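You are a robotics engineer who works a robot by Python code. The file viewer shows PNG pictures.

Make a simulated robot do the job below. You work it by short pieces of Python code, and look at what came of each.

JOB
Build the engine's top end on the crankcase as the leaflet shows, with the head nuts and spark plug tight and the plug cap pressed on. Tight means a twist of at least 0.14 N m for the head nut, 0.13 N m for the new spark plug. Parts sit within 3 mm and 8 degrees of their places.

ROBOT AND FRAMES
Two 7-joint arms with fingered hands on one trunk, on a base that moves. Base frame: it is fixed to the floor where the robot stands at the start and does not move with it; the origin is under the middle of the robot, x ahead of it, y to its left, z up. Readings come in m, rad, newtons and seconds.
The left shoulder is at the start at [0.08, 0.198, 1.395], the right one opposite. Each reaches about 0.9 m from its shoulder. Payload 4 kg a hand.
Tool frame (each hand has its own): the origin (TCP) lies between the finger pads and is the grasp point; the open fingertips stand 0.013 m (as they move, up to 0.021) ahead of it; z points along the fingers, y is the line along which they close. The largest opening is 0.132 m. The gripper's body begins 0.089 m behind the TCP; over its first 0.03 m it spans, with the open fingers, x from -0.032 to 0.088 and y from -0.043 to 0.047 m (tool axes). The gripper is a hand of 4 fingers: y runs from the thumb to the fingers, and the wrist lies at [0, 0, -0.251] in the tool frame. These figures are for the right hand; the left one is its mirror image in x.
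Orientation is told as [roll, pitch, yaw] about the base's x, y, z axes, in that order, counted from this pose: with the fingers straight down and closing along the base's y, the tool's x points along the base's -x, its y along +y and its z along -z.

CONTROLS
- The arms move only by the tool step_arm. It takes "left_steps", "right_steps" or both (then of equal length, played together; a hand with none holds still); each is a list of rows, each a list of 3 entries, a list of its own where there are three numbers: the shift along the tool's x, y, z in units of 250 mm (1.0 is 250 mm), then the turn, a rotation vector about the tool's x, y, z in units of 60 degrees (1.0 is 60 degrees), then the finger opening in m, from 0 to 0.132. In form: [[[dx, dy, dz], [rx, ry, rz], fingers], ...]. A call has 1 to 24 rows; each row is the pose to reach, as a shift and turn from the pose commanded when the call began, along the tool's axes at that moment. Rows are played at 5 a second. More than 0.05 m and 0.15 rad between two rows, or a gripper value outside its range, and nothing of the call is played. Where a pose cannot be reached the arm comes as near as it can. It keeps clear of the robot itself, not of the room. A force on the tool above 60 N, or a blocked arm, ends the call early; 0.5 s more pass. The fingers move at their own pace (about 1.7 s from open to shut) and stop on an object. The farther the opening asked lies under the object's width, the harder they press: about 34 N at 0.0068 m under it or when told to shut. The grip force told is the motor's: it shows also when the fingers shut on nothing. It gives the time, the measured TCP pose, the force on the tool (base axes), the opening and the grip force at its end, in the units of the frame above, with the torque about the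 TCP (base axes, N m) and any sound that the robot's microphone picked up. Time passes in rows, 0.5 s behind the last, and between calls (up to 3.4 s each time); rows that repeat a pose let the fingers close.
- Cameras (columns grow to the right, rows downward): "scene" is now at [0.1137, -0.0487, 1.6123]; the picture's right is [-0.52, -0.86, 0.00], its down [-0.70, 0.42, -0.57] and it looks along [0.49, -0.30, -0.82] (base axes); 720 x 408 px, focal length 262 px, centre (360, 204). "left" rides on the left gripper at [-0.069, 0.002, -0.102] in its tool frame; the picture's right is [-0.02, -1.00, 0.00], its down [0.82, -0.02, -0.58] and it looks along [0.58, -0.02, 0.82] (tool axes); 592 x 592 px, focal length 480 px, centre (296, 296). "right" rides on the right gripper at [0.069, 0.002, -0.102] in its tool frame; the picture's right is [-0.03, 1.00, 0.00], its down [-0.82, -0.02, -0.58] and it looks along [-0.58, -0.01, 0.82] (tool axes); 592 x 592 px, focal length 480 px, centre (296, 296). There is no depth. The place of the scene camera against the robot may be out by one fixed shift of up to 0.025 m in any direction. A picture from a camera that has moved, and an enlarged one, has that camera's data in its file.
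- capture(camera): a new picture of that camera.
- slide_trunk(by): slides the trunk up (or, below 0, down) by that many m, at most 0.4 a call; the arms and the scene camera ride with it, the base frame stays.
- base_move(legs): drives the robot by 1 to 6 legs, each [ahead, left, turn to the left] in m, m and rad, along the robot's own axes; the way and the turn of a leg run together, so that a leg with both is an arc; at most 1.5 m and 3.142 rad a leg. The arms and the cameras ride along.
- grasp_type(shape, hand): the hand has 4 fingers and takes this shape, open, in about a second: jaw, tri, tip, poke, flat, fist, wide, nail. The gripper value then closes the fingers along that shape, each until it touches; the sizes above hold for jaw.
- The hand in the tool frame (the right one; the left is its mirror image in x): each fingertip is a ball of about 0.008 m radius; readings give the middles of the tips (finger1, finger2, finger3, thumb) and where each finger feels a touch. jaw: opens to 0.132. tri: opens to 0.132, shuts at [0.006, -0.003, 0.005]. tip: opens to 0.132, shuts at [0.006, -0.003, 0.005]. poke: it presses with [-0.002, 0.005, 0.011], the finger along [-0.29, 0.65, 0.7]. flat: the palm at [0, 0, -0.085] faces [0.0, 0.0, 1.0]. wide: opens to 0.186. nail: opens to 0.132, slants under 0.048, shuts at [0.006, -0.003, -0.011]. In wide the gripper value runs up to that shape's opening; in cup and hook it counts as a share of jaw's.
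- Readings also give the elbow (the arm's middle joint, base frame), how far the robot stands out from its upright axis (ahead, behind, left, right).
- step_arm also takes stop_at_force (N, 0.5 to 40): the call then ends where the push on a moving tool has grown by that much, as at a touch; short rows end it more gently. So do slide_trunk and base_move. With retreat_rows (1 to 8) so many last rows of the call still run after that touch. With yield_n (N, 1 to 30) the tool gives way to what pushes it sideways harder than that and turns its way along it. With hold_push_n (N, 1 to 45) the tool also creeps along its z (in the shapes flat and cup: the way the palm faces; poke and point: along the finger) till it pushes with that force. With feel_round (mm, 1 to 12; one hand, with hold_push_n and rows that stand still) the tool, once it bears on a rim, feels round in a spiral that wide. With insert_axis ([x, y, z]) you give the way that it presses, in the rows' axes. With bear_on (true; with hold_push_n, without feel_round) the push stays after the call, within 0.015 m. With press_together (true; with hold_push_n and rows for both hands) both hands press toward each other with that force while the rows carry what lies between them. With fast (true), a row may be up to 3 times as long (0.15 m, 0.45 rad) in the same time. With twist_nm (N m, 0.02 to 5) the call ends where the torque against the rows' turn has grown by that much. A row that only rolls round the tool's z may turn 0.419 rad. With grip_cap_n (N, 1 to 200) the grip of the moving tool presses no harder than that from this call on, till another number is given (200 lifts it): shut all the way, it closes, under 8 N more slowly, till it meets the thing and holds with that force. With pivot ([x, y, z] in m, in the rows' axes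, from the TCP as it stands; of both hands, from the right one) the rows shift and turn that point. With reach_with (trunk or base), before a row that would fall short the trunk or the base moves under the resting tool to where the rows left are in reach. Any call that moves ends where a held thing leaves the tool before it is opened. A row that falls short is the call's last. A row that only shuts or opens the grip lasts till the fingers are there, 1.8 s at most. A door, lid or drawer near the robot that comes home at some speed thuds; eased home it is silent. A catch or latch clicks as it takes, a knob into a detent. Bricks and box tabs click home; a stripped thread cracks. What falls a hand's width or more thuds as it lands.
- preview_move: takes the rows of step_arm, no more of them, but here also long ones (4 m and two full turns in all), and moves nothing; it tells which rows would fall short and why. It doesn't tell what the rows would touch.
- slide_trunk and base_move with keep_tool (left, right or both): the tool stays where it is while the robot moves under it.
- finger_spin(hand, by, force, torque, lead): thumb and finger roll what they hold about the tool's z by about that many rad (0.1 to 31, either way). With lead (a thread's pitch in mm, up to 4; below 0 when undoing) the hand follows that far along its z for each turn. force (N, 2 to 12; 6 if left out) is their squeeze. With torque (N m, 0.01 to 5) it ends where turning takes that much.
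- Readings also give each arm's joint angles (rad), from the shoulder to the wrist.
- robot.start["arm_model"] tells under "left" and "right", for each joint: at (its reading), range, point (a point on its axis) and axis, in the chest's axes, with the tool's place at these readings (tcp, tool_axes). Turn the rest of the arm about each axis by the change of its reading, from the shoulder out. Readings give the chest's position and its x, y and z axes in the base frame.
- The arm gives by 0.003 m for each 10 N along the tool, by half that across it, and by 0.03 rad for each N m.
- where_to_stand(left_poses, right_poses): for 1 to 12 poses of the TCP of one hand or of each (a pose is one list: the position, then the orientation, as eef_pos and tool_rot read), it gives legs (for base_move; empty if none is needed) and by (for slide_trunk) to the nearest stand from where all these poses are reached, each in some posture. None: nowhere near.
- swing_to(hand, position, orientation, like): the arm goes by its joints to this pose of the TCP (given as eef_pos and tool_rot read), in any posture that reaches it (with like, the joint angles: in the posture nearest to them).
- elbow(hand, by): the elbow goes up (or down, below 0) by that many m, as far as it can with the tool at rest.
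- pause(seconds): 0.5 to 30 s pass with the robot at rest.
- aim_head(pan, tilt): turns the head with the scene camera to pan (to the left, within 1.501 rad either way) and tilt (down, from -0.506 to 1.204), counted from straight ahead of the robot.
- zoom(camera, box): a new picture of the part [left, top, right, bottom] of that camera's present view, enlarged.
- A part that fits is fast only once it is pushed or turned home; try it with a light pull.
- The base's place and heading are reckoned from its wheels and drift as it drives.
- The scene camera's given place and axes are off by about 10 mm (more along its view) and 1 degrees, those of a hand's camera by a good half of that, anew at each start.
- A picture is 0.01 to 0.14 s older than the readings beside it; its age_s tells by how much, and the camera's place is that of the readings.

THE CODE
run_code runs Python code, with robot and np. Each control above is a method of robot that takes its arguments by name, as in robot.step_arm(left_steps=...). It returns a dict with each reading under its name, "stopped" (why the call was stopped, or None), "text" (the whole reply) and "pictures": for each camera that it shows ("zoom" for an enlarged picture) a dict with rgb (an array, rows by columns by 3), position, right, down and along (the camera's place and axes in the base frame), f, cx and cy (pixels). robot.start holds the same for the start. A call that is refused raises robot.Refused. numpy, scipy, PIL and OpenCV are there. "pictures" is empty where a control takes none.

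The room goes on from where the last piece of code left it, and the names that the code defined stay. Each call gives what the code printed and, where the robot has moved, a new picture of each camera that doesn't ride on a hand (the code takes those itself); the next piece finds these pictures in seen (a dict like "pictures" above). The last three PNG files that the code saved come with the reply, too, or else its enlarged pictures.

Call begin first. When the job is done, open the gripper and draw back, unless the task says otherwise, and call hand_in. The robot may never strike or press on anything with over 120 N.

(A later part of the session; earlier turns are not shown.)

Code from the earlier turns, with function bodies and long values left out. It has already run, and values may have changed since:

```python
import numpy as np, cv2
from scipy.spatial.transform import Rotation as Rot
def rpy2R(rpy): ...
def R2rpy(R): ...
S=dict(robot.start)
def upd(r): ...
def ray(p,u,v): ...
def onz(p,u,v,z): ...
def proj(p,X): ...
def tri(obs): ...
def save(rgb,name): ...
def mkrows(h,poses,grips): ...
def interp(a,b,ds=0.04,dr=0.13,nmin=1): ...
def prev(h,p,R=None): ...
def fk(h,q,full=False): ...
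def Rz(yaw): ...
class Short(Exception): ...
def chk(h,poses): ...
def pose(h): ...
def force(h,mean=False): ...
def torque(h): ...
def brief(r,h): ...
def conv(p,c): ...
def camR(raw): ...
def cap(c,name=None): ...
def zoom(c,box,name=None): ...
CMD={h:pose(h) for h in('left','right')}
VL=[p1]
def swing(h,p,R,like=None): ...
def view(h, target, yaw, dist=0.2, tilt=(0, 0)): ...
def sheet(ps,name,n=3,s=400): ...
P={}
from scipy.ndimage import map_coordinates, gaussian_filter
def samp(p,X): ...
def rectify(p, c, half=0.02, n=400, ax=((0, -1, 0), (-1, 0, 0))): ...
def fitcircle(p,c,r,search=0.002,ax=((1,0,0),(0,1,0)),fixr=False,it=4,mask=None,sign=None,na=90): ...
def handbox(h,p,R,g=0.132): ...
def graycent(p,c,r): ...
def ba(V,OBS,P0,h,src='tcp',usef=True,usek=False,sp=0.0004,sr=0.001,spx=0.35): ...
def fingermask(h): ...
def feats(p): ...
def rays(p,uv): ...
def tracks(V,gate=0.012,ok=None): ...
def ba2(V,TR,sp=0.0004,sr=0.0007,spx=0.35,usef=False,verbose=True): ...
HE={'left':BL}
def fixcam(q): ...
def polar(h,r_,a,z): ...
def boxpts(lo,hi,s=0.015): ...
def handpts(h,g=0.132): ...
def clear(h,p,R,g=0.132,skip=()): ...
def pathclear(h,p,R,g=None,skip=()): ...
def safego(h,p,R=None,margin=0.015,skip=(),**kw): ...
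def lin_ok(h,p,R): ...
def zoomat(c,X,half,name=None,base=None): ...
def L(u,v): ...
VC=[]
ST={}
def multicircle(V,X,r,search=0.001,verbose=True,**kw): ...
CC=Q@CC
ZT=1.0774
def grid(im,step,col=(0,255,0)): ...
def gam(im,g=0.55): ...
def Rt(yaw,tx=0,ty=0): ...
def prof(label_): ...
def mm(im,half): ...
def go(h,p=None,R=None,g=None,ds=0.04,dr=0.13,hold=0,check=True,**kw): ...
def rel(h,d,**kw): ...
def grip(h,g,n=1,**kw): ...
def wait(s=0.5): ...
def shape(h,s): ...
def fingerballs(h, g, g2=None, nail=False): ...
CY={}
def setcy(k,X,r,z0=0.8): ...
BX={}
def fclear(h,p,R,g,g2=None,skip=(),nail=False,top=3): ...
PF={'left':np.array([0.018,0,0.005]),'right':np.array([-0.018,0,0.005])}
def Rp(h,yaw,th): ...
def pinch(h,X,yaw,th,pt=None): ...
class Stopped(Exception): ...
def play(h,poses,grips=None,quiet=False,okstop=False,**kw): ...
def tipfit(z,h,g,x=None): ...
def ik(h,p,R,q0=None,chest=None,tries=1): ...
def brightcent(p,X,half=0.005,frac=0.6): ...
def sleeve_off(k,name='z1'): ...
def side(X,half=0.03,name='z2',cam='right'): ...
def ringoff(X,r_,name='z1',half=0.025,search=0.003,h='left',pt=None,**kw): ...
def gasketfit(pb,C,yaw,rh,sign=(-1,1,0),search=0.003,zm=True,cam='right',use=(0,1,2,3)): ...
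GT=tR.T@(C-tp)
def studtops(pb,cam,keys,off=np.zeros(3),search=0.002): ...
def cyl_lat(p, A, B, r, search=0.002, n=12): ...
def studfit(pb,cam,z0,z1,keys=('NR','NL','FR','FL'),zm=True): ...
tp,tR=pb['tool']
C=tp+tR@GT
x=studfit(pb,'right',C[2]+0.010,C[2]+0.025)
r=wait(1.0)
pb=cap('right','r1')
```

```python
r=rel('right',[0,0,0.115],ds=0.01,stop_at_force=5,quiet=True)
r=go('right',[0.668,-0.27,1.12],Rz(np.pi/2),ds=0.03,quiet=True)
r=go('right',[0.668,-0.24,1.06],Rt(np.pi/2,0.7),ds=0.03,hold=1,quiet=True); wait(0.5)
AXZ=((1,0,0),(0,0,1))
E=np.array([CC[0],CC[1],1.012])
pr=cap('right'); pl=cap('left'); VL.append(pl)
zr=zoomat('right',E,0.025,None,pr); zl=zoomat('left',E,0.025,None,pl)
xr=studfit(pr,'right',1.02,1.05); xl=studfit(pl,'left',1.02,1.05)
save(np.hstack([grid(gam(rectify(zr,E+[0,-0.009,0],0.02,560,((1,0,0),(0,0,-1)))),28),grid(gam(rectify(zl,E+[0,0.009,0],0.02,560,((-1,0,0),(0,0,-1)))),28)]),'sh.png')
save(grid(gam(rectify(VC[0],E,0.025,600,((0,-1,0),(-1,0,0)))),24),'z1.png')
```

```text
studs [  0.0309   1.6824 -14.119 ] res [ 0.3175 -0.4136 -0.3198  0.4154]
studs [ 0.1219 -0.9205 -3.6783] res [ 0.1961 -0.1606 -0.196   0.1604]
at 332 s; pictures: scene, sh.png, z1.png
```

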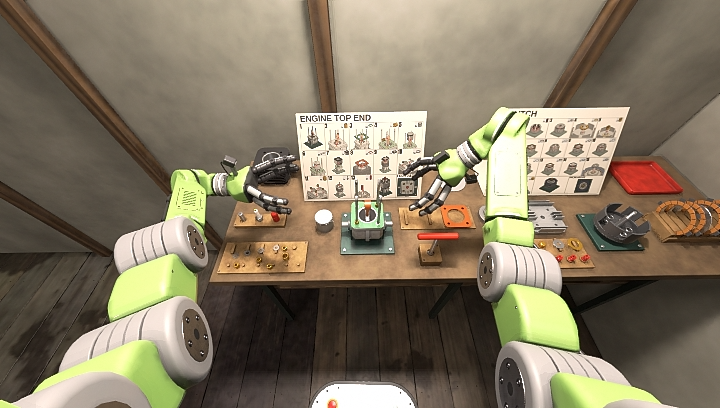

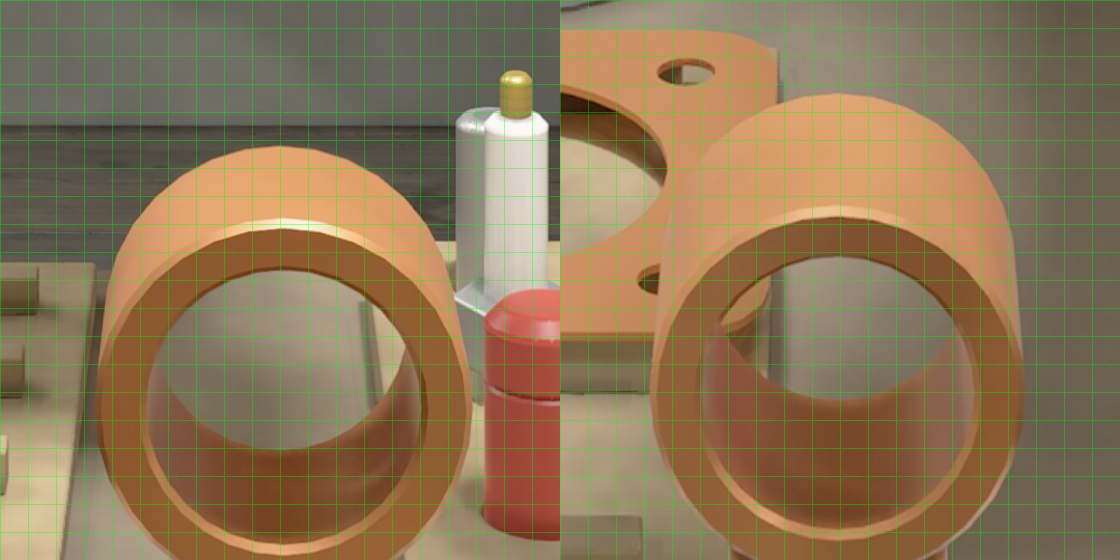

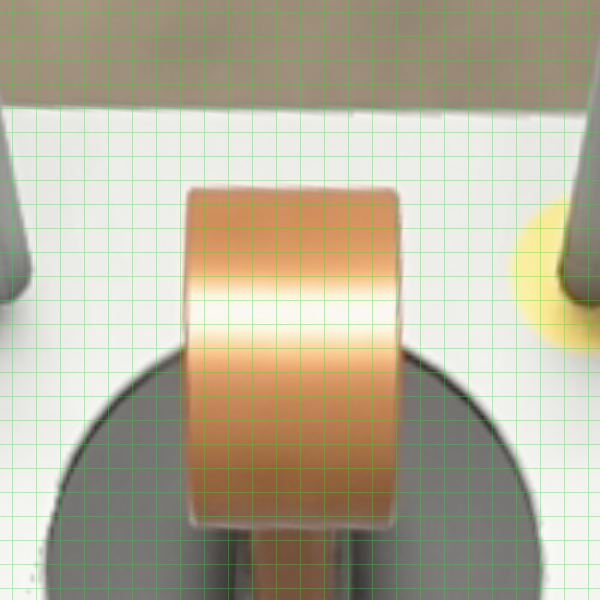

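```python
E=np.array([CC[0],CC[1],1.003]); BX['rod']=([CC[0]-0.0135,CC[1]-0.009,0.8],[CC[0]+0.0135,CC[1]+0.009,1.0165]); BX['case']=([CC[0]-0.048,CC[1]-0.048,0.8],[CC[0]+0.048,CC[1]+0.048,0.956])
def inspose(th,phi,X,pt):
    # grasp made at yaw -pi/2 with tilt th; part axis (down) is turned to -v, then rolled by phi about v
    R=Rot.from_rotvec([0,phi,0]).as_matrix()@Rot.from_rotvec([-np.pi/2,0,0]).as_matrix()@Rp('left',-np.pi/2,th)
    return np.array(X)-R@pt,R
print(Rot.from_rotvec([-np.pi/2,0,0]).apply([0,0,-1]))
PN={'left':np.array([-0.018,0,0.005]),'right':np.array([0.018,0,0.005])}
X=E+[0,0.009+0.008,0]
for pt,ths in((PF['left'],(0,15,25,38,50,60)),(PN['left'],(0,-15,-25,-38,-50))):
  for th in ths:
    row=[]
    for phi in range(-180,180,22):
        c=min(fclear('left',*inspose(np.radians(th),np.radians(phi),X+[0,dv,0],pt),0.0135,0.008,skip=('rod',))[0] for dv in(0,0.006,0.012,0.02,0.03))
        row.append('%5.1f'%c[0])
    print('%+.3f %4d'%(pt[0],th),' '.join(row))
print(list(range(-180,180,22)))
```

```text
[ 0. -1. -0.]
+0.018    0 -11.0 -11.0  -9.5  -9.2  -8.7  -8.2  -7.7  -9.0  -9.0  -9.0  -8.2  -6.8  -9.0  -8.8 -11.0 -11.0 -11.0
+0.018   15  -9.0  -9.1  -8.2  -7.7  -8.5  -8.0  -8.0  -9.0  -9.0  -9.0  -9.0  -6.5  -8.5  -8.3  -8.0  -9.0  -9.0
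+0.018   25  -9.0  -9.0  -9.0  -8.0  -8.2  -8.0  -8.9 -32.6 -20.4 -13.4  -9.0  -8.0  -8.2  -8.0  -8.0  -9.0  -9.0
+0.018   38  -9.0  -9.0  -9.0  -7.7  -5.8 -10.0 -24.0 -48.0 -48.0 -42.2 -40.9 -10.0  -7.6  -4.9  -9.2  -9.0  -9.2
+0.018   50  -9.2  -8.8  -9.0  -9.2  -8.8 -33.0 -24.1 -48.0 -48.0 -48.0 -46.2 -10.5 -10.5  -9.5  -9.2  -8.8  -9.2
+0.018   60  -9.0  -8.8  -9.0  -9.2  -9.8 -24.8 -16.8 -48.0 -48.0 -18.3 -21.7 -10.8 -10.8  -9.5  -9.0  -8.8  -9.5
-0.018    0  -9.0  -9.0  -7.0  -7.4  -8.8  -9.5  -9.5  -9.5  -9.0  -9.0  -9.5  -9.5  -9.0  -8.5  -5.2  -8.2  -9.0
-0.018  -15 -11.0 -11.0  -8.0  -6.6  -8.5  -8.0  -7.9  -9.0  -9.0  -9.0  -8.0  -6.9  -8.5  -8.2 -11.0 -11.0 -11.0
-0.018  -25 -20.5 -11.0 -11.0  -7.0  -8.2  -7.1  -8.0  -9.0  -9.0  -9.0  -9.0  -7.1  -8.2  -8.0 -11.0 -29.4 -20.0
-0.018  -38 -48.0 -48.0 -32.1  -9.0  -5.9  -5.6  -9.2  -9.0  -9.2  -9.0  -9.2  -8.3  -3.7  -7.9 -16.9 -48.0 -48.0
-0.018  -50 -48.0 -42.0 -35.0 -10.5  -9.9  -9.5  -9.2  -9.0  -9.5  -9.0  -9.0  -9.2  -6.7 -37.3 -16.6 -48.0 -48.0
[-180, -158, -136, -114, -92, -70, -48, -26, -4, 18, 40, 62, 84, 106, 128, 150, 172]
at 332 s; pictures: none, as the robot has not moved
```

```python
r=go('left',[0.668,0.06,1.12],Rp('left',-1.57,0.8),ds=0.03,quiet=True)
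r=go('left',[0.668,0.0,1.12],Rp('left',0,0.0),ds=0.03,g=0.0135,hold=2,quiet=True); r=wait(1.0); print(r['left_fingertips'])
r=go('right',[0.668,-0.24,1.13],Rt(np.pi/2,0.9),ds=0.03,hold=1,quiet=True); wait(0.5)
tp,tR=pose('left'); c=tp+tR@[0,-0.035,-0.055]
z=zoomat('right',c,0.09); save(grid(gam(rectify(z,c,0.08,960,(tR[:,0],tR[:,2]))),30),'sh.png')
```

```text
[[-0.018, 0.0152, 0.0054], [0.018, 0.0151, 0.0052], [0.0176, -0.014, 0.0049], [-0.0172, -0.0145, 0.0044]]
at 341 s; pictures: scene, sh.png
```

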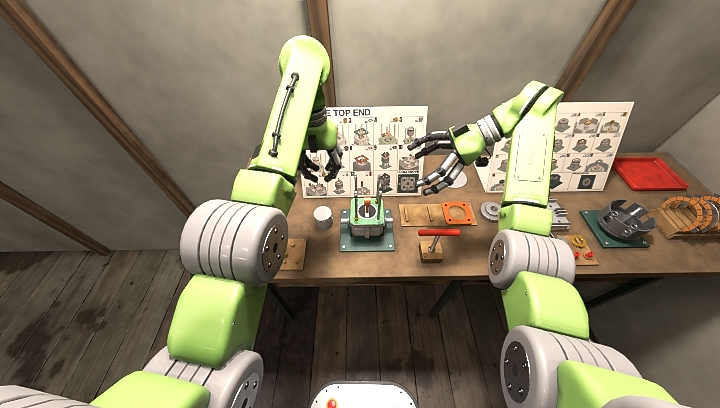

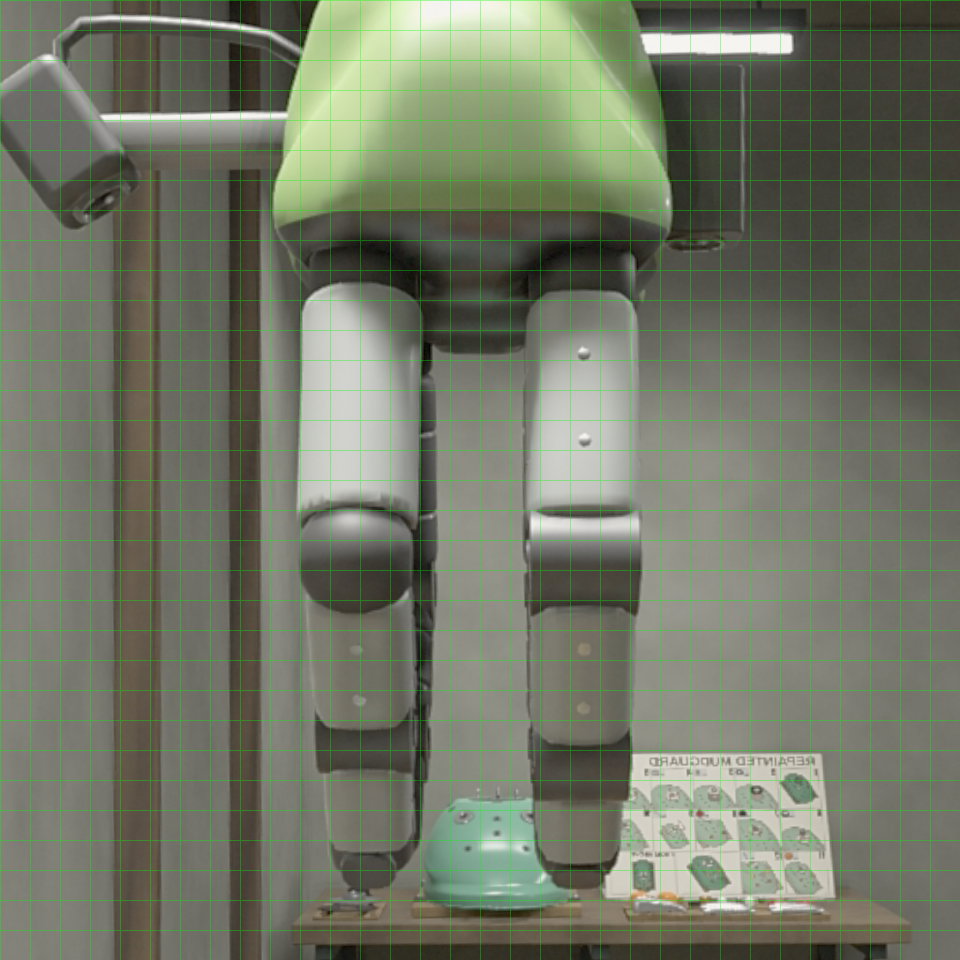

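```python
def fingerballs(h,g,g2=None,nail=False,n=8):
    s=-1 if h=='left' else 1; out=[]
    for ip,(x,gg) in enumerate(((-s*0.018,g),(s*0.018,g if g2 is None else g2))):
        for sy in(-1,1):
            a=gg/2+0.008; f=np.clip(1-(gg-0.03)/0.11,0,1); th_=(ip==1 and sy==-1)
            k1=(a+0.0105*f,-0.015-0.004*(1-f),0.0082) if th_ else (a+0.018*f,-0.011-0.008*(1-f),0.0082)
            ch=[(a,0.005,0.008),k1,(0.042+0.27*gg,-0.043-0.008*(1-f),0.009),(0.028,-0.09,0.010)]
            if nail: ch=[(a,-0.011,0.008),(a+0.023,-0.019,0.0082),(0.054+0.2*gg,-0.051,0.009),(0.028,-0.09,0.010)]
            ch=np.array(ch)
            for i in range(3):
                for t in np.linspace(0,1,n):
                    q=ch[i]*(1-t)+ch[i+1]*t; out.append([x,sy*q[0],q[1],q[2]])
    body=np.vstack([boxpts([-0.022,-0.035,-0.13],[0.022,0.035,-0.097],0.012),boxpts([0.03,-0.006,-0.12],[0.078,0.006,-0.103],0.012)])*[s,1,1]
    wr=np.c_[np.zeros((8,2)),np.linspace(-0.15,-0.27,8),np.full(8,0.045)]
    return np.vstack([out,np.c_[body,np.full(len(body),0.011)],wr])
def engine_d(X):
    Y=X-[CC[0],CC[1],0]
    ds=np.hypot(np.maximum(np.hypot(np.abs(Y[:,0])-0.031,np.abs(Y[:,1])-0.031)-0.004,0),np.maximum(Y[:,2]-ZT,0))
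    dk=np.hypot(np.maximum(np.linalg.norm(np.maximum(np.abs(Y[:,:2])-0.036,0),axis=1)-0.012,0),np.maximum(Y[:,2]-0.956,0))
    de=np.hypot(np.maximum(np.hypot(Y[:,0],np.maximum(Y[:,2]-1.003,0))-0.0135,0),np.maximum(np.abs(Y[:,1])-0.009,0))
    dsh=np.hypot(np.maximum(np.hypot(Y[:,0],Y[:,2]-0.905)-0.02,0),np.maximum(np.abs(Y[:,1])-0.08,0))
    return ds,dk,de,dsh,Y[:,2]-0.8535
def inspose2(x,X,pt):
    th,phi,psi=x[:3]
    R=Rot.from_rotvec([0,phi,0]).as_matrix()@Rot.from_rotvec([-np.pi/2,0,0]).as_matrix()@Rot.from_rotvec([0,psi,0]).as_matrix()@Rp('left',-np.pi/2,th)
    return np.array(X)-R@pt,R
def cl(x,vf,pt,B,det=False):
    p,R=inspose2(x,E+[0,vf,0],pt); X0=B[:,:3]@R.T+p
    X=np.vstack([X0+[0,dv,0] for dv in(0,0.003,0.006,0.01,0.015,0.025)]); rr=np.tile(B[:,3],6)
    c=[(d-rr).min()*1e3 for d in engine_d(X)]
    return np.round(c,1) if det else min(c[0],c[1],c[2]+1.5,c[3],c[4])
from scipy.optimize import minimize
for pt,g,g2,nm in((PF['left'],0.0136,0.0,'far'),(PN['left'],0.0,0.0136,'near')):
    B=fingerballs('left',g,g2)
    for vf in(0.018,0.020,0.022,0.024):
        res=[]
        for th0 in(-0.7,0,0.7,1.3,-1.3):
            for phi0 in(-2.3,-1.7,1.7,2.3,3.1):
                so=minimize(lambda x:-cl(x,vf,pt,B)+200*max(0,abs(x[2])-0.15),[th0,phi0,0.02],method='Nelder-Mead',options=dict(maxfev=150,xatol=0.005,fatol=0.05))
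                res.append((round(-so.fun,1),np.degrees(so.x).round(0).tolist()))
        res.sort(reverse=True); print(nm,vf,res[:4],cl(np.radians(res[0][1]),vf,pt,B,True))
```

```text
far 0.018 [(np.float64(-0.7), [42.0, -97.0, 1.0]), (np.float64(-1.5), [40.0, 98.0, 1.0]), (np.float64(-4.9), [-53.0, -87.0, 1.0]), (np.float64(-5.1), [-53.0, -87.0, 1.0])] [-0.7 -0.7  0.8 29.9 99.7]
far 0.02 [(np.float64(0.7), [41.0, -97.0, 1.0]), (np.float64(0.1), [40.0, 258.0, 3.0]), (np.float64(-0.1), [39.0, 99.0, 1.0]), (np.float64(-6.5), [-16.0, 298.0, 1.0])] [ 0.8  0.4  2.8 29.6 99.6]
far 0.022 [(np.float64(2.2), [40.0, -98.0, 1.0]), (np.float64(2.1), [40.0, -99.0, 1.0]), (np.float64(1.3), [38.0, 100.0, 1.0]), (np.float64(-7.0), [14.0, 326.0, 2.0])] [  2.2   1.7   4.8  29.7 100.2]
far 0.024 [(np.float64(3.8), [40.0, 261.0, 2.0]), (np.float64(3.6), [39.0, -100.0, 1.0]), (np.float64(3.5), [39.0, -100.0, 1.0]), (np.float64(2.7), [37.0, 101.0, 1.0])] [  3.8   3.6   6.5  31.2 101.5]
near 0.018 [(np.float64(-0.3), [-42.0, -84.0, 1.0]), (np.float64(-0.3), [-43.0, 276.0, 1.0]), (np.float64(-1.5), [-40.0, 81.0, 1.0]), (np.float64(-5.4), [39.0, -126.0, 1.0])] [-0.5 -0.5  0.8 29.6 99.1]
near 0.02 [(np.float64(1.3), [-42.0, -83.0, 1.0]), (np.float64(1.2), [-42.0, 277.0, 1.0]), (np.float64(-0.1), [-39.0, 81.0, 1.0]), (np.float64(-3.5), [-31.0, 137.0, 1.0])] [ 1.1  1.4  2.8 29.9 99.7]
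near 0.022 [(np.float64(2.9), [-41.0, 277.0, 1.0]), (np.float64(2.9), [-41.0, -83.0, 1.0]), (np.float64(2.9), [-41.0, -83.0, 1.0]), (np.float64(2.8), [-41.0, 277.0, 1.0])] [ 2.8  2.9  4.8 29.7 99.6]
near 0.024 [(np.float64(4.6), [-41.0, -83.0, 1.0]), (np.float64(4.6), [-41.0, -83.0, 1.0]), (np.float64(4.5), [-41.0, 277.0, 1.0]), (np.float64(4.3), [-40.0, 278.0, 0.0])] [ 4.4  4.3  6.8 29.9 99.6]
at 341 s; pictures: none, as the robot has not moved
```

```python
for x in([41,-97,1],[40,98,1]):
    p,R=inspose2(np.radians(x),E+[0,0.02,0],PF['left']); e,q=ik('left',p,R,tries=6)
    print(x,'z',R[:,2],'y',R[:,1],'wrist',p-0.251*R[:,2],'ik %.3f'%e,q.round(2))
for yaw in np.arange(-2.0,0.81,0.2):
    p,R=pinch('left',[*P['brg'][:2],0.875],yaw,np.radians(41)); e,q=ik('left',p,R)
    print(round(yaw,1),fclear('left',p,R,0.027,skip=('brg',)),'%.3f'%e,q.round(2))
```

```text
[41, -97, 1] z [-0.6496 -0.7546 -0.093 ] y [-0.1219 -0.0175  0.9924] wrist [0.8207 0.1116 1.0254] ik 0.393 [ 0.1   1.12 -0.21  0.33  2.02 -2.41 -1.28]
[40, 98, 1] z [ 0.6384 -0.7659 -0.0762] y [-0.1392 -0.0175 -0.9901] wrist [0.5181 0.1143 1.0204] ik 0.000 [ 0.06 -0.43  1.12  0.7   1.9  -1.05  1.8 ]
-2.0 [(4.2, 'n4'), (9.0, 'peg4'), (9.7, 'peg6')] 0.000 [ 0.38  0.33  0.56  0.63  1.66 -2.66  0.45]
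-1.8 [(0.6, 'n4'), (6.5, 'peg4'), (11.0, 'peg6')] 0.000 [ 0.42  0.18  0.69  0.67  1.61 -2.51  0.49]
-1.6 [(-1.8, 'n4'), (4.9, 'peg4'), (13.4, 'peg6')] 0.000 [ 0.45  0.03  0.83  0.7   1.54 -2.35  0.52]
-1.4 [(-3.0, 'n4'), (4.6, 'peg4'), (12.1, 'w4')] 0.000 [ 0.48 -0.14  1.01  0.69  1.44 -2.15  0.53]
-1.2 [(-2.9, 'n4'), (4.6, 'peg4'), (9.0, 'w4')] 0.000 [ 0.49 -0.33  1.22  0.63  1.34 -1.93  0.52]
-1.0 [(-1.1, 'n4'), (5.2, 'peg4'), (7.8, 'w4')] 0.000 [ 0.49 -0.49  1.31  0.69  1.25 -1.74  0.59]
-0.8 [(2.1, 'n4'), (7.1, 'peg4'), (7.9, 'w4')] 0.000 [ 0.47 -0.48  0.98  1.16  1.2  -1.7   0.83]
-0.6 [(6.0, 'n4'), (8.2, 'bar3'), (9.7, 'peg4')] 0.000 [ 0.43 -0.58  0.97  1.27  1.06 -1.52  0.96]
-0.4 [(9.3, 'bar3'), (10.1, 'n4'), (12.7, 'w4')] 0.000 [ 0.36 -0.63  0.91  1.4   0.88 -1.36  1.15]
-0.2 [(11.4, 'bar3'), (14.2, 'peg5'), (14.3, 'n4')] 0.000 [ 0.27 -0.63  0.8   1.54  0.67 -1.25  1.42]
-0.0 [(11.5, 'n3'), (14.4, 'bar3'), (14.8, 'peg3')] 0.000 [ 0.16 -0.63  0.75  1.6   0.42 -1.18  1.75]
0.2 [(8.2, 'n3'), (12.1, 'peg3'), (18.1, 'bar3')] 0.000 [ 0.04 -0.63  0.75  1.59  0.18 -1.19  2.12]
0.4 [(7.4, 'n3'), (10.9, 'peg3'), (15.1, 'peg6')] 0.000 [-0.06 -0.63  0.82  1.51 -0.01 -1.27  2.49]
0.6 [(9.0, 'n3'), (11.2, 'peg3'), (12.2, 'peg6')] 0.000 [-0.15 -0.63  0.94  1.36 -0.13 -1.39  2.84]
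0.8 [(10.3, 'peg6'), (12.5, 'n4'), (12.6, 'n3')] 0.083 [-0.17 -0.05 -0.09  1.99 -0.03 -1.69  2.98]
at 341 s; pictures: none, as the robot has not moved
```

```python
THB=np.radians(39.5); YB=-2.15
print(fclear('left',*pinch('left',[*P['brg'][:2],0.875],YB,THB),0.027,skip=('brg',)))
r=go('right',[0.668,-0.25,1.10],Rt(np.pi/2,0.8),ds=0.03,quiet=True)
r=go('left',[0.66,0.12,1.08],Rp('left',-1.0,0.3),ds=0.03,g=0.028,quiet=True)
r=go('left',*pinch('left',[0.58,0.14,0.97],YB,THB),ds=0.025,quiet=True)
r=go('left',*pinch('left',[0.5772,0.137,0.898],YB,THB),ds=0.015,hold=2); wait(0.5)
X,d=ringoff(np.array([0.5772,0.137,0.876]),0.009)
```

```text
[(7.7, 'n4'), (8.5, 'n3'), (9.2, 'peg6')]
L t=348.7 pos [0.5732 0.1253 0.9146] rpy [ 0.004 -0.687 -2.152] F [-0.7 -0.3  0.4] mF [ 0.15  0.14 -0.35] T [-0.    0.02  0.  ] w 0.0277 gf 0.1
ring [0.5776 0.1351 0.876 ] r 9.05 e 0.008 by size [0.5776 0.1351 0.8769] off mm [ -1.291    1.1126 -21.8595]
at 349 s; pictures: scene, z1.png
```

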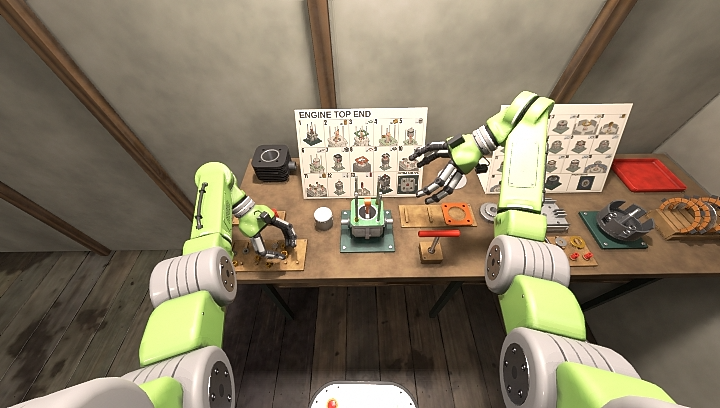

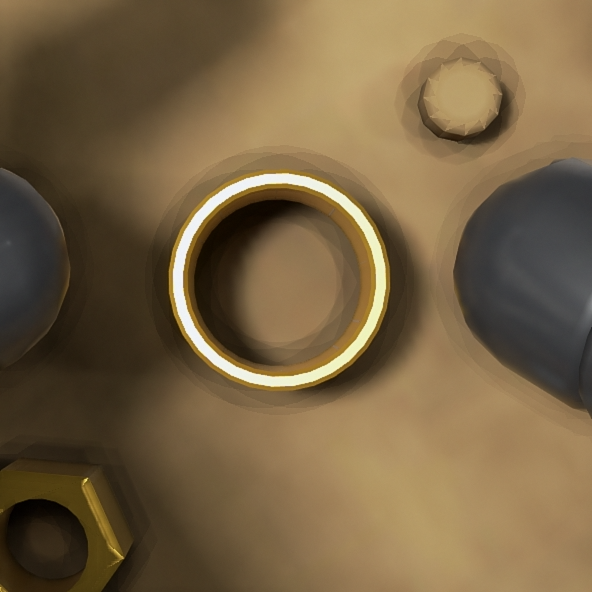

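```python
r=rel('left',d+[0,0,0.003],ds=0.005,stop_at_force=4,hold=1,quiet=True); wait(0.5)
for i in range(4):
    X,d=ringoff(X,0.009); e_=d-[0,0,0.001]
    if np.linalg.norm(e_)<0.0005: break
    r=rel('left',e_,hold=1,quiet=True); wait(0.5)
r=grip('left',0.0,grip_cap_n=5); r=wait(0.8); brief(r,'left'); print(r['left_fingertips'])
r=rel('left',[0,0,0.008],ds=0.004,hold=1,quiet=True); wait(2)
def heldring(r_,name='z1',half=0.02,dz=0.001):
    pb=cap('left'); tp,tR=pb['tool']; c0=tp+tR@PF['left']; z=zoomat('left',c0,half,name,pb)
    v=c0-z['position']; v/=np.linalg.norm(v); a1=tR[:,1]-v*(v@tR[:,1]); a1/=np.linalg.norm(a1); a2=np.cross(v,a1)
    c,rr,e=fitcircle(z,c0-v*dz,r_,0.0015,ax=(a1,a2),sign=(-1,-1,-1),mask=lambda t:np.abs(np.cos(t))<0.8)
    c2=z['position']+(c-z['position'])*r_/rr; print('held: r %.3f e %.3f'%(rr*1e3,e*1e3),'lat',(c2-c0)@a1*1e3,(c2-c0)@a2*1e3,'a',-(c2-c0)@v*1e3)
    return c2,z
c2,z=heldring(0.009)
```

```text
ring [0.5772 0.1365 0.8769] r 8.95 e 0.009 by size [0.5772 0.1365 0.8761] off mm [ 0.0555  0.8507 -3.3772]
ring [0.5768 0.1375 0.8761] r 9.06 e 0.009 by size [0.5768 0.1375 0.877 ] off mm [-0.3854  0.3687  0.8644]
ring [0.5765 0.1369 0.877 ] r 8.90 e 0.008 by size [0.5765 0.1369 0.8755] off mm [0.1539 0.0687 0.9887]
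L t=354.7 pos [0.5701 0.1277 0.8896] rpy [ 0.002 -0.686 -2.15 ] F [-0.4  0.   0.1] mF [-0.18 -0.07 -0.19] T [-0.02 -0.06  0.02] w 0.0036 gf 4.8
   | left_touch: [-, [0.0181, 0.0094, 0.0052], [0.0189, -0.009, 0.0044], -]
L t=355.5 pos [0.5701 0.1277 0.8895] rpy [ 0.002 -0.686 -2.15 ] F [ 0.1  0.2 -0.3] mF [ 0.1   0.19 -0.14] T [ 0.   -0.02 -0.01] w 0.0032 gf 5.3
   | left_touch: [-, [0.0179, 0.0098, 0.005], [0.0194, -0.0093, 0.0052], -]
[[-0.0172, 0.0062, 0.0052], [0.0185, 0.0148, 0.005], [0.0181, -0.0151, 0.0047], [-0.0183, -0.0053, 0.0052]]
held: r 9.031 e 0.010 lat 0.12009689445514894 -0.6173171073620777 a 1.4688984059295387
at 358 s; pictures: scene, z1.png
```

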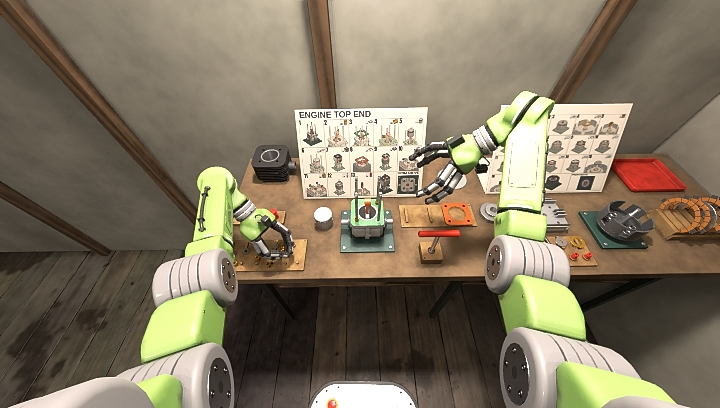

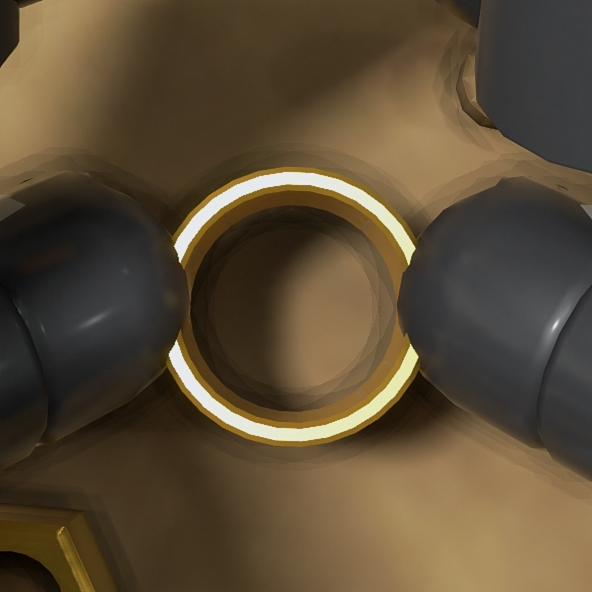

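```python
wait(8); c2,z=heldring(0.009,None)
del CY['brg']
def gopt(h,X,R,pt,ds=0.02,dr=0.08,check=True,hold=0,g=None,**kw):
    # move so that the tool point pt goes straight to X while turning to R
    CMD[h]=pose(h); p0,Ra=CMD[h]; X0=p0+Ra@pt
    ps_=[(x-Rr@pt,Rr) for x,Rr in interp((X0,Ra),(np.array(X,float),R),ds,dr)]
    if check: chk(h,ps_)
    return play(h,ps_+[ps_[-1]]*hold,g,**kw)
r=gopt('left',[0.59,0.135,0.95],pose('left')[1],PF['left'],ds=0.012,quiet=True)
r=gopt('left',[0.66,0.10,0.99],Rp('left',-1.0,THB),PF['left'],quiet=True)
r=gopt('left',[0.68,0.04,1.0],Rp('left',-0.3,THB),PF['left'],quiet=True); print(S['left_joint angles'])
RI=inspose2([THB,np.radians(99),0],E,PF['left'])[1]
r=gopt('left',E+[0,0.085,0],RI,PF['left'],hold=2); print(S['left_joint angles'],S['left_elbow']); wait(0.5)
c2,z=heldring(0.009,'z1',0.03)
zr=side(E+[0,0.06,0],0.07)
```

```text
held: r 9.031 e 0.009 lat 0.11948957741796937 -0.6181786820132017 a 1.477092499194021
[-0.014, -0.532, 1.515, 0.853, 0.565, -1.375, 1.693]
L t=378.6 pos [ 0.6798 -0.0127  0.9995] rpy [-1.476  0.122  0.702] F [-0.1  0.8  0.6] mF [-0.07  0.21  0.  ] T [-0.03  0.03 -0.03] w 0.0032 gf 4.6
   | left_touch: [-, [0.0182, 0.0094, 0.0048], [0.0185, -0.0087, 0.0054], -]
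[0.244, -0.414, 1.21, 0.552, 1.941, -1.271, 1.84] [0.2524, 0.0619, 1.127]
held: r 7.555 e 0.031 lat 0.5460972201334943 -0.07405994484613261 a -25.50558553732158
at 379 s; pictures: scene, z1.png, z2.png
```

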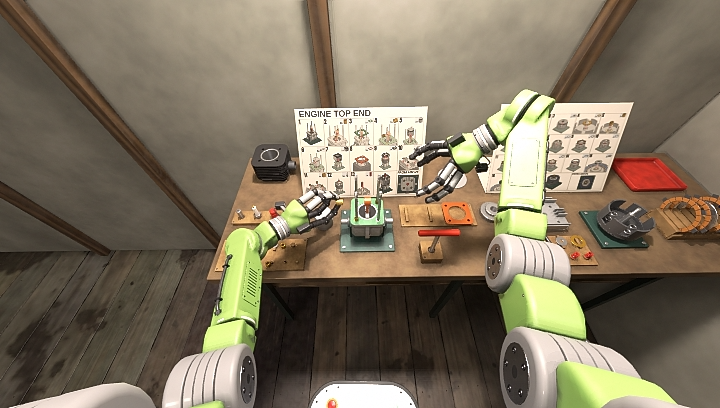

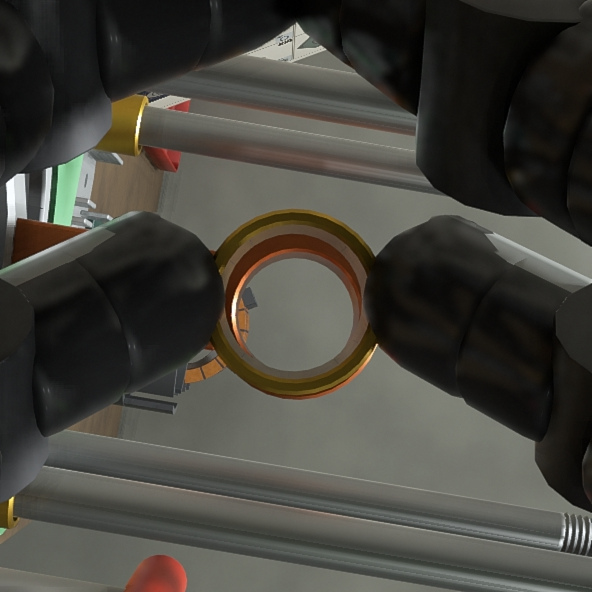

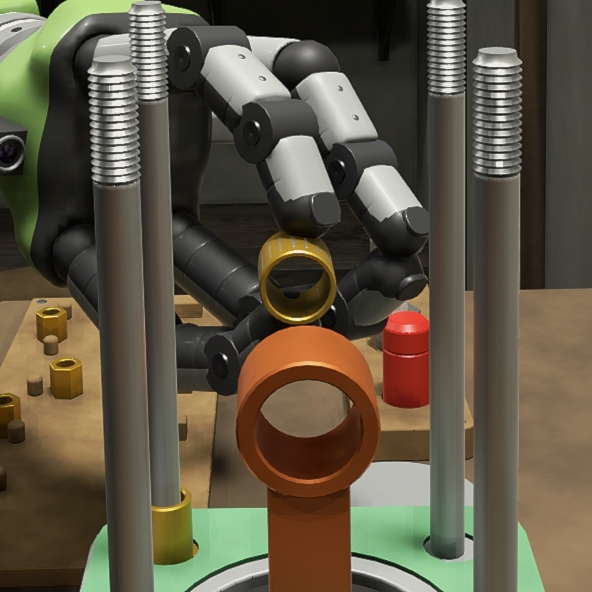

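```python
def campose(h,cpos,R): return np.array(cpos)-R@HE[h]['c'],R
p,R=campose('right',E+[0,-0.215,0],Rt(np.pi/2,0.9)); print(p,clear('right',p,R))
r=go('right',p,R,ds=0.02,hold=1,quiet=True)
r=gopt('left',E+[0,0.045,0],RI,PF['left'],ds=0.006,hold=1,stop_at_force=3); wait(0.5)
zr=side(E,0.018); zl=zoomat('left',E+[0,0.03,0],0.02,'z1')
zs=zoom('scene',[335,185,395,219],'z3')
```

```text
[ 0.6743 -0.2183  0.9953] (np.float64(0.0), 'wrench')
Traceback (most recent call last):
  File "code77", line 4, in <module>
    r=go('right',p,R,ds=0.02,hold=1,quiet=True)
  File "code41", line 8, in go
    if check: chk(h,ps_)
              ~~~^^^^^^^
  File "code9", line 7, in chk
    if 'fall short' in t: raise Short(t.split('\n')[0])
                          ^^^^^^^^^^^^^^^^^^^^^^^^^^^^^
Short: right hand would fall short: row 2, 3, 4, 5, 6 (row 2: joint 5 at its end (1 is at the shoulder); short by 0.005 m and 0.0 rad; another posture of the arm reaches the last pose; with reach_with the robot looks for a place from which the rows are in reach)
at 379 s; pictures: scene
```

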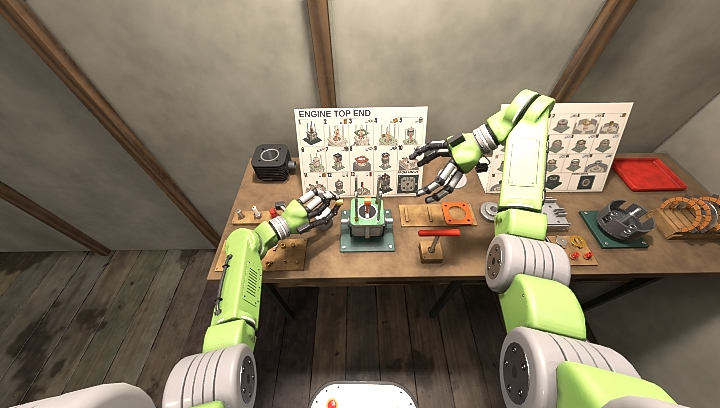

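```python
r=gopt('left',E+[0,0.038,0],RI,PF['left'],ds=0.006,hold=1,stop_at_force=3); wait(0.5)
def axview(z,c,half,n=600): return gam(rectify(z,c,half,n,((-1,0,0),(0,0,-1))),0.7)
pb=cap('left'); tp,tR=pb['tool']; c0=tp+tR@PF['left']; print(c0-E,pb['position']-E)
zl=zoomat('left',c0,0.016,None,pb); save(axview(zl,c0,0.014,840),'z1.png')
zr=side(E+[0,0.02,0],0.04)
zs=zoom('scene',[335,190,385,218],'z3')
```

```text
L t=381.4 pos [ 0.6771 -0.0611  1.0012] rpy [-1.471  0.123  0.698] F [ 0.1 -0.4  0.4]  T [-0.02 -0.    0.03] w 0.0032 gf 5.2
   | left_touch: [-, [0.0177, 0.0091, 0.0056], [0.0194, -0.009, 0.0052], -]
[-0.0015  0.0371 -0.0002] [-0.0053  0.1766 -0.0007]
at 382 s; pictures: scene, z1.png, z2.png, z3.png
```

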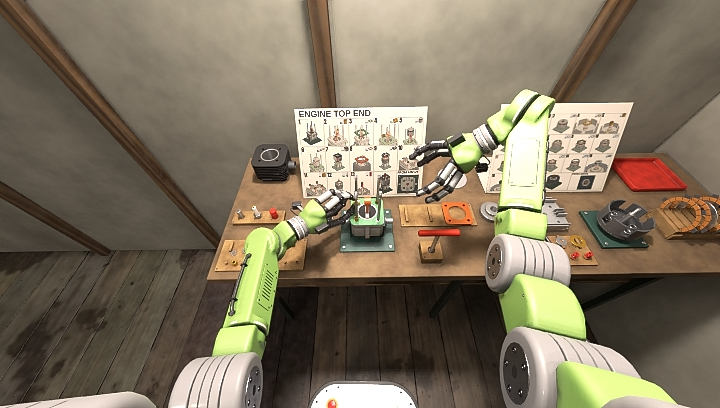

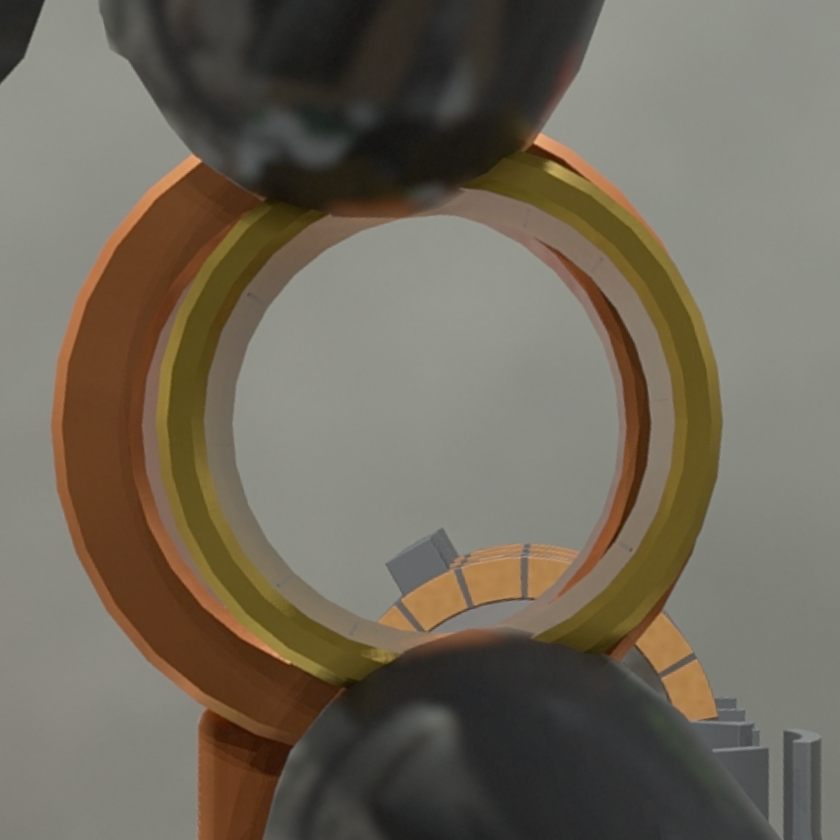

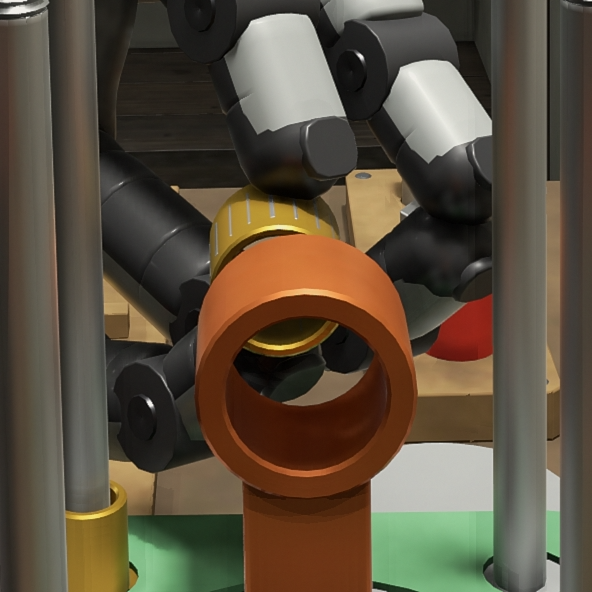

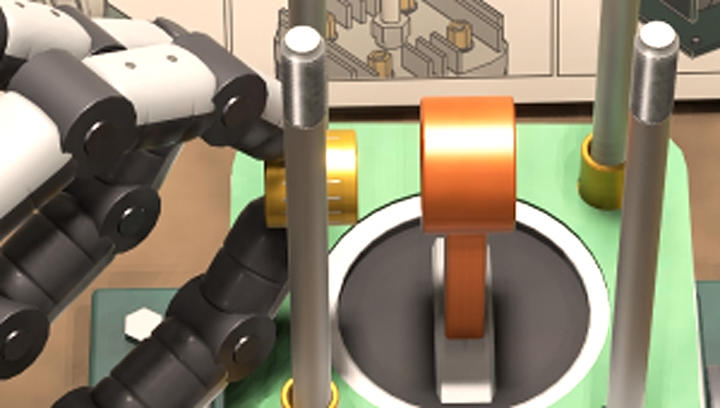

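```python
def brg_off(name='z1'):
    pb=cap('left'); tp,tR=pb['tool']; c0=tp+tR@PF['left']; z=zoomat('left',c0,0.016,None,pb)
    if name: save(axview(z,c0,0.014,840),name+'.png')
    ay=np.arctan2(tR[2,1],tR[0,1]); mk=lambda t:np.abs(np.cos(t-ay))<0.7
    cb,rb,eb=fitcircle(z,c0+[-0.0006,0.0012,0],0.0093,0.0006,ax=AXZ,mask=mk,fixr=True,na=180)
    cl_,rl,el=fitcircle(z,cb+[0,-0.0172,0],0.0078,0.0006,ax=AXZ,mask=mk,fixr=True,na=180)
    # eye outline: orange against grey
    best=None
    for dx in(-0.0015,0,0.0015):
        ce,re,ee=fitcircle(z,np.array([cb[0]+dx,E[1]+0.0085,cb[2]]),0.0135,0.002,ax=AXZ,mask=mk,fixr=True,sign=(-1,0,1),na=180)
        if best is None or ee<best[2]: best=(ce,re,ee)
    ce,re,ee=best; d=(ce-cl_)*[1,0,1]
    print('trail',(cb-E)*1e3,'%.3f'%(eb*1e3),'lead',(cl_-E)*1e3,'%.3f'%(el*1e3),'eye',(ce-E)*1e3,'%.3f'%(ee*1e3),'off',d*1e3)
    return d
d=brg_off(None)
r=rel('left',d+[0,-0.005,0],ds=0.002,hold=1,stop_at_force=3); wait(0.5)
d=brg_off()
zs=zoom('scene',[335,190,385,218],'z3')
```

```text
trail [-2.2361 38.3073 -0.8277] 0.044 lead [-1.8466 21.1073 -0.3654] 0.040 eye [ 0.5855  8.5    -0.3658] 0.052 off [ 2.4321 -0.     -0.0004]
L t=382.9 pos [ 0.6787 -0.0663  1.0012] rpy [-1.471  0.123  0.698] F [ 0.  -0.6 -0.5]  T [-0.    0.01  0.02] w 0.0032 gf 4.6
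   | left_touch: [-, [0.0171, 0.0086, 0.0042], [0.0186, -0.009, 0.0047], -]
trail [-0.1046 33.1584  0.4162] 0.044 lead [-0.1789 15.9584 -0.143 ] 0.013 eye [-0.4473  8.5    -0.3243] 0.083 off [-0.2684 -0.     -0.1813]
at 383 s; pictures: scene, z1.png, z3.png
```

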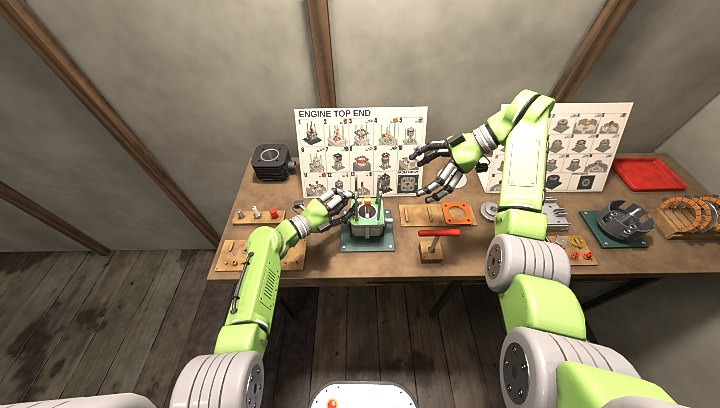

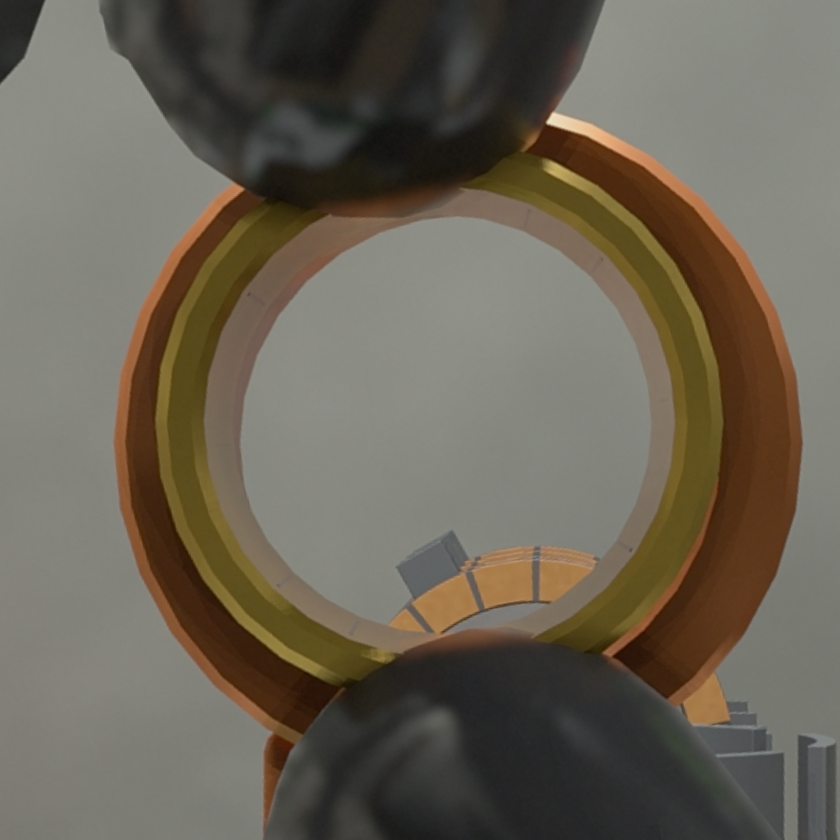

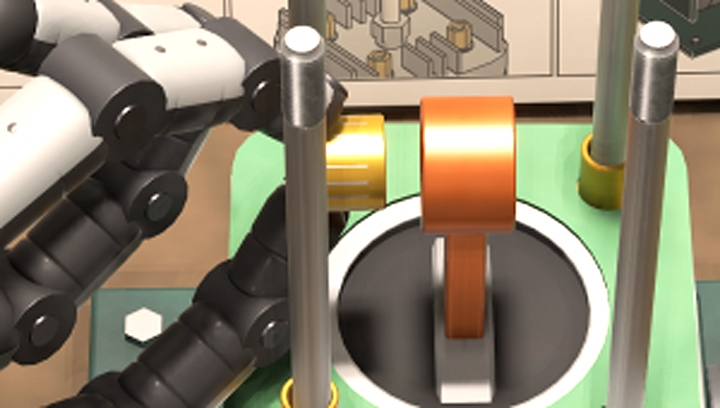

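```python
r=rel('left',d+[0,-0.0058,0],ds=0.002,hold=1,stop_at_force=3); wait(0.5)
for i in range(3):
    d=brg_off(None)
    if np.linalg.norm(d)<0.0003: break
    r=rel('left',d,hold=1,quiet=True); wait(0.5)
r=rel('left',[0,-0.005,0],ds=0.001,hold=1,stop_at_force=3); r=wait(0.5); brief(r,'left')
d=brg_off()
zs=zoom('scene',[335,190,385,218],'z3'); zr=side(E+[0,0.02,0],0.045)
```

```text
L t=384.4 pos [ 0.6783 -0.0711  1.0023] rpy [-1.471  0.123  0.698] F [ 0.1 -1.   0.1]  T [ 0.    0.   -0.03] w 0.0032 gf 4.7
   | left_touch: [-, [0.0177, 0.0088, 0.0052], [0.019, -0.0097, 0.0053], -]
trail [-0.5625 28.1093  0.774 ] 0.044 lead [-0.3213 10.9093  0.7273] 0.032 eye [-0.1523  8.5     0.5035] 0.082 off [ 0.169  -0.     -0.2238]
L t=386.3 pos [ 0.6792 -0.0762  1.0012] rpy [-1.471  0.123  0.698] F [-0.   0.9  0. ]  T [-0.03  0.02  0.01] w 0.0032 gf 4.7
   | left_touch: [-, [0.0181, 0.009, 0.0052], [0.0194, -0.0093, 0.0051], -]
L t=386.8 pos [ 0.6792 -0.0762  1.0013] rpy [-1.471  0.123  0.698] F [-0.9  0.2 -0.1] mF [0.26 0.25 0.19] T [-0.01 -0.01  0.01] w 0.0032 gf 4.6
   | left_touch: [-, [0.0183, 0.0095, 0.0049], [0.0195, -0.009, 0.005], -]
trail [-0.0291 23.0498  0.0376] 0.039 lead [ 0.1907  5.8498 -0.0182] 0.030 eye [-0.0362  8.5     0.104 ] 0.066 off [-0.227   0.      0.1222]
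at 387 s; pictures: scene, z1.png, z3.png, z2.png
```

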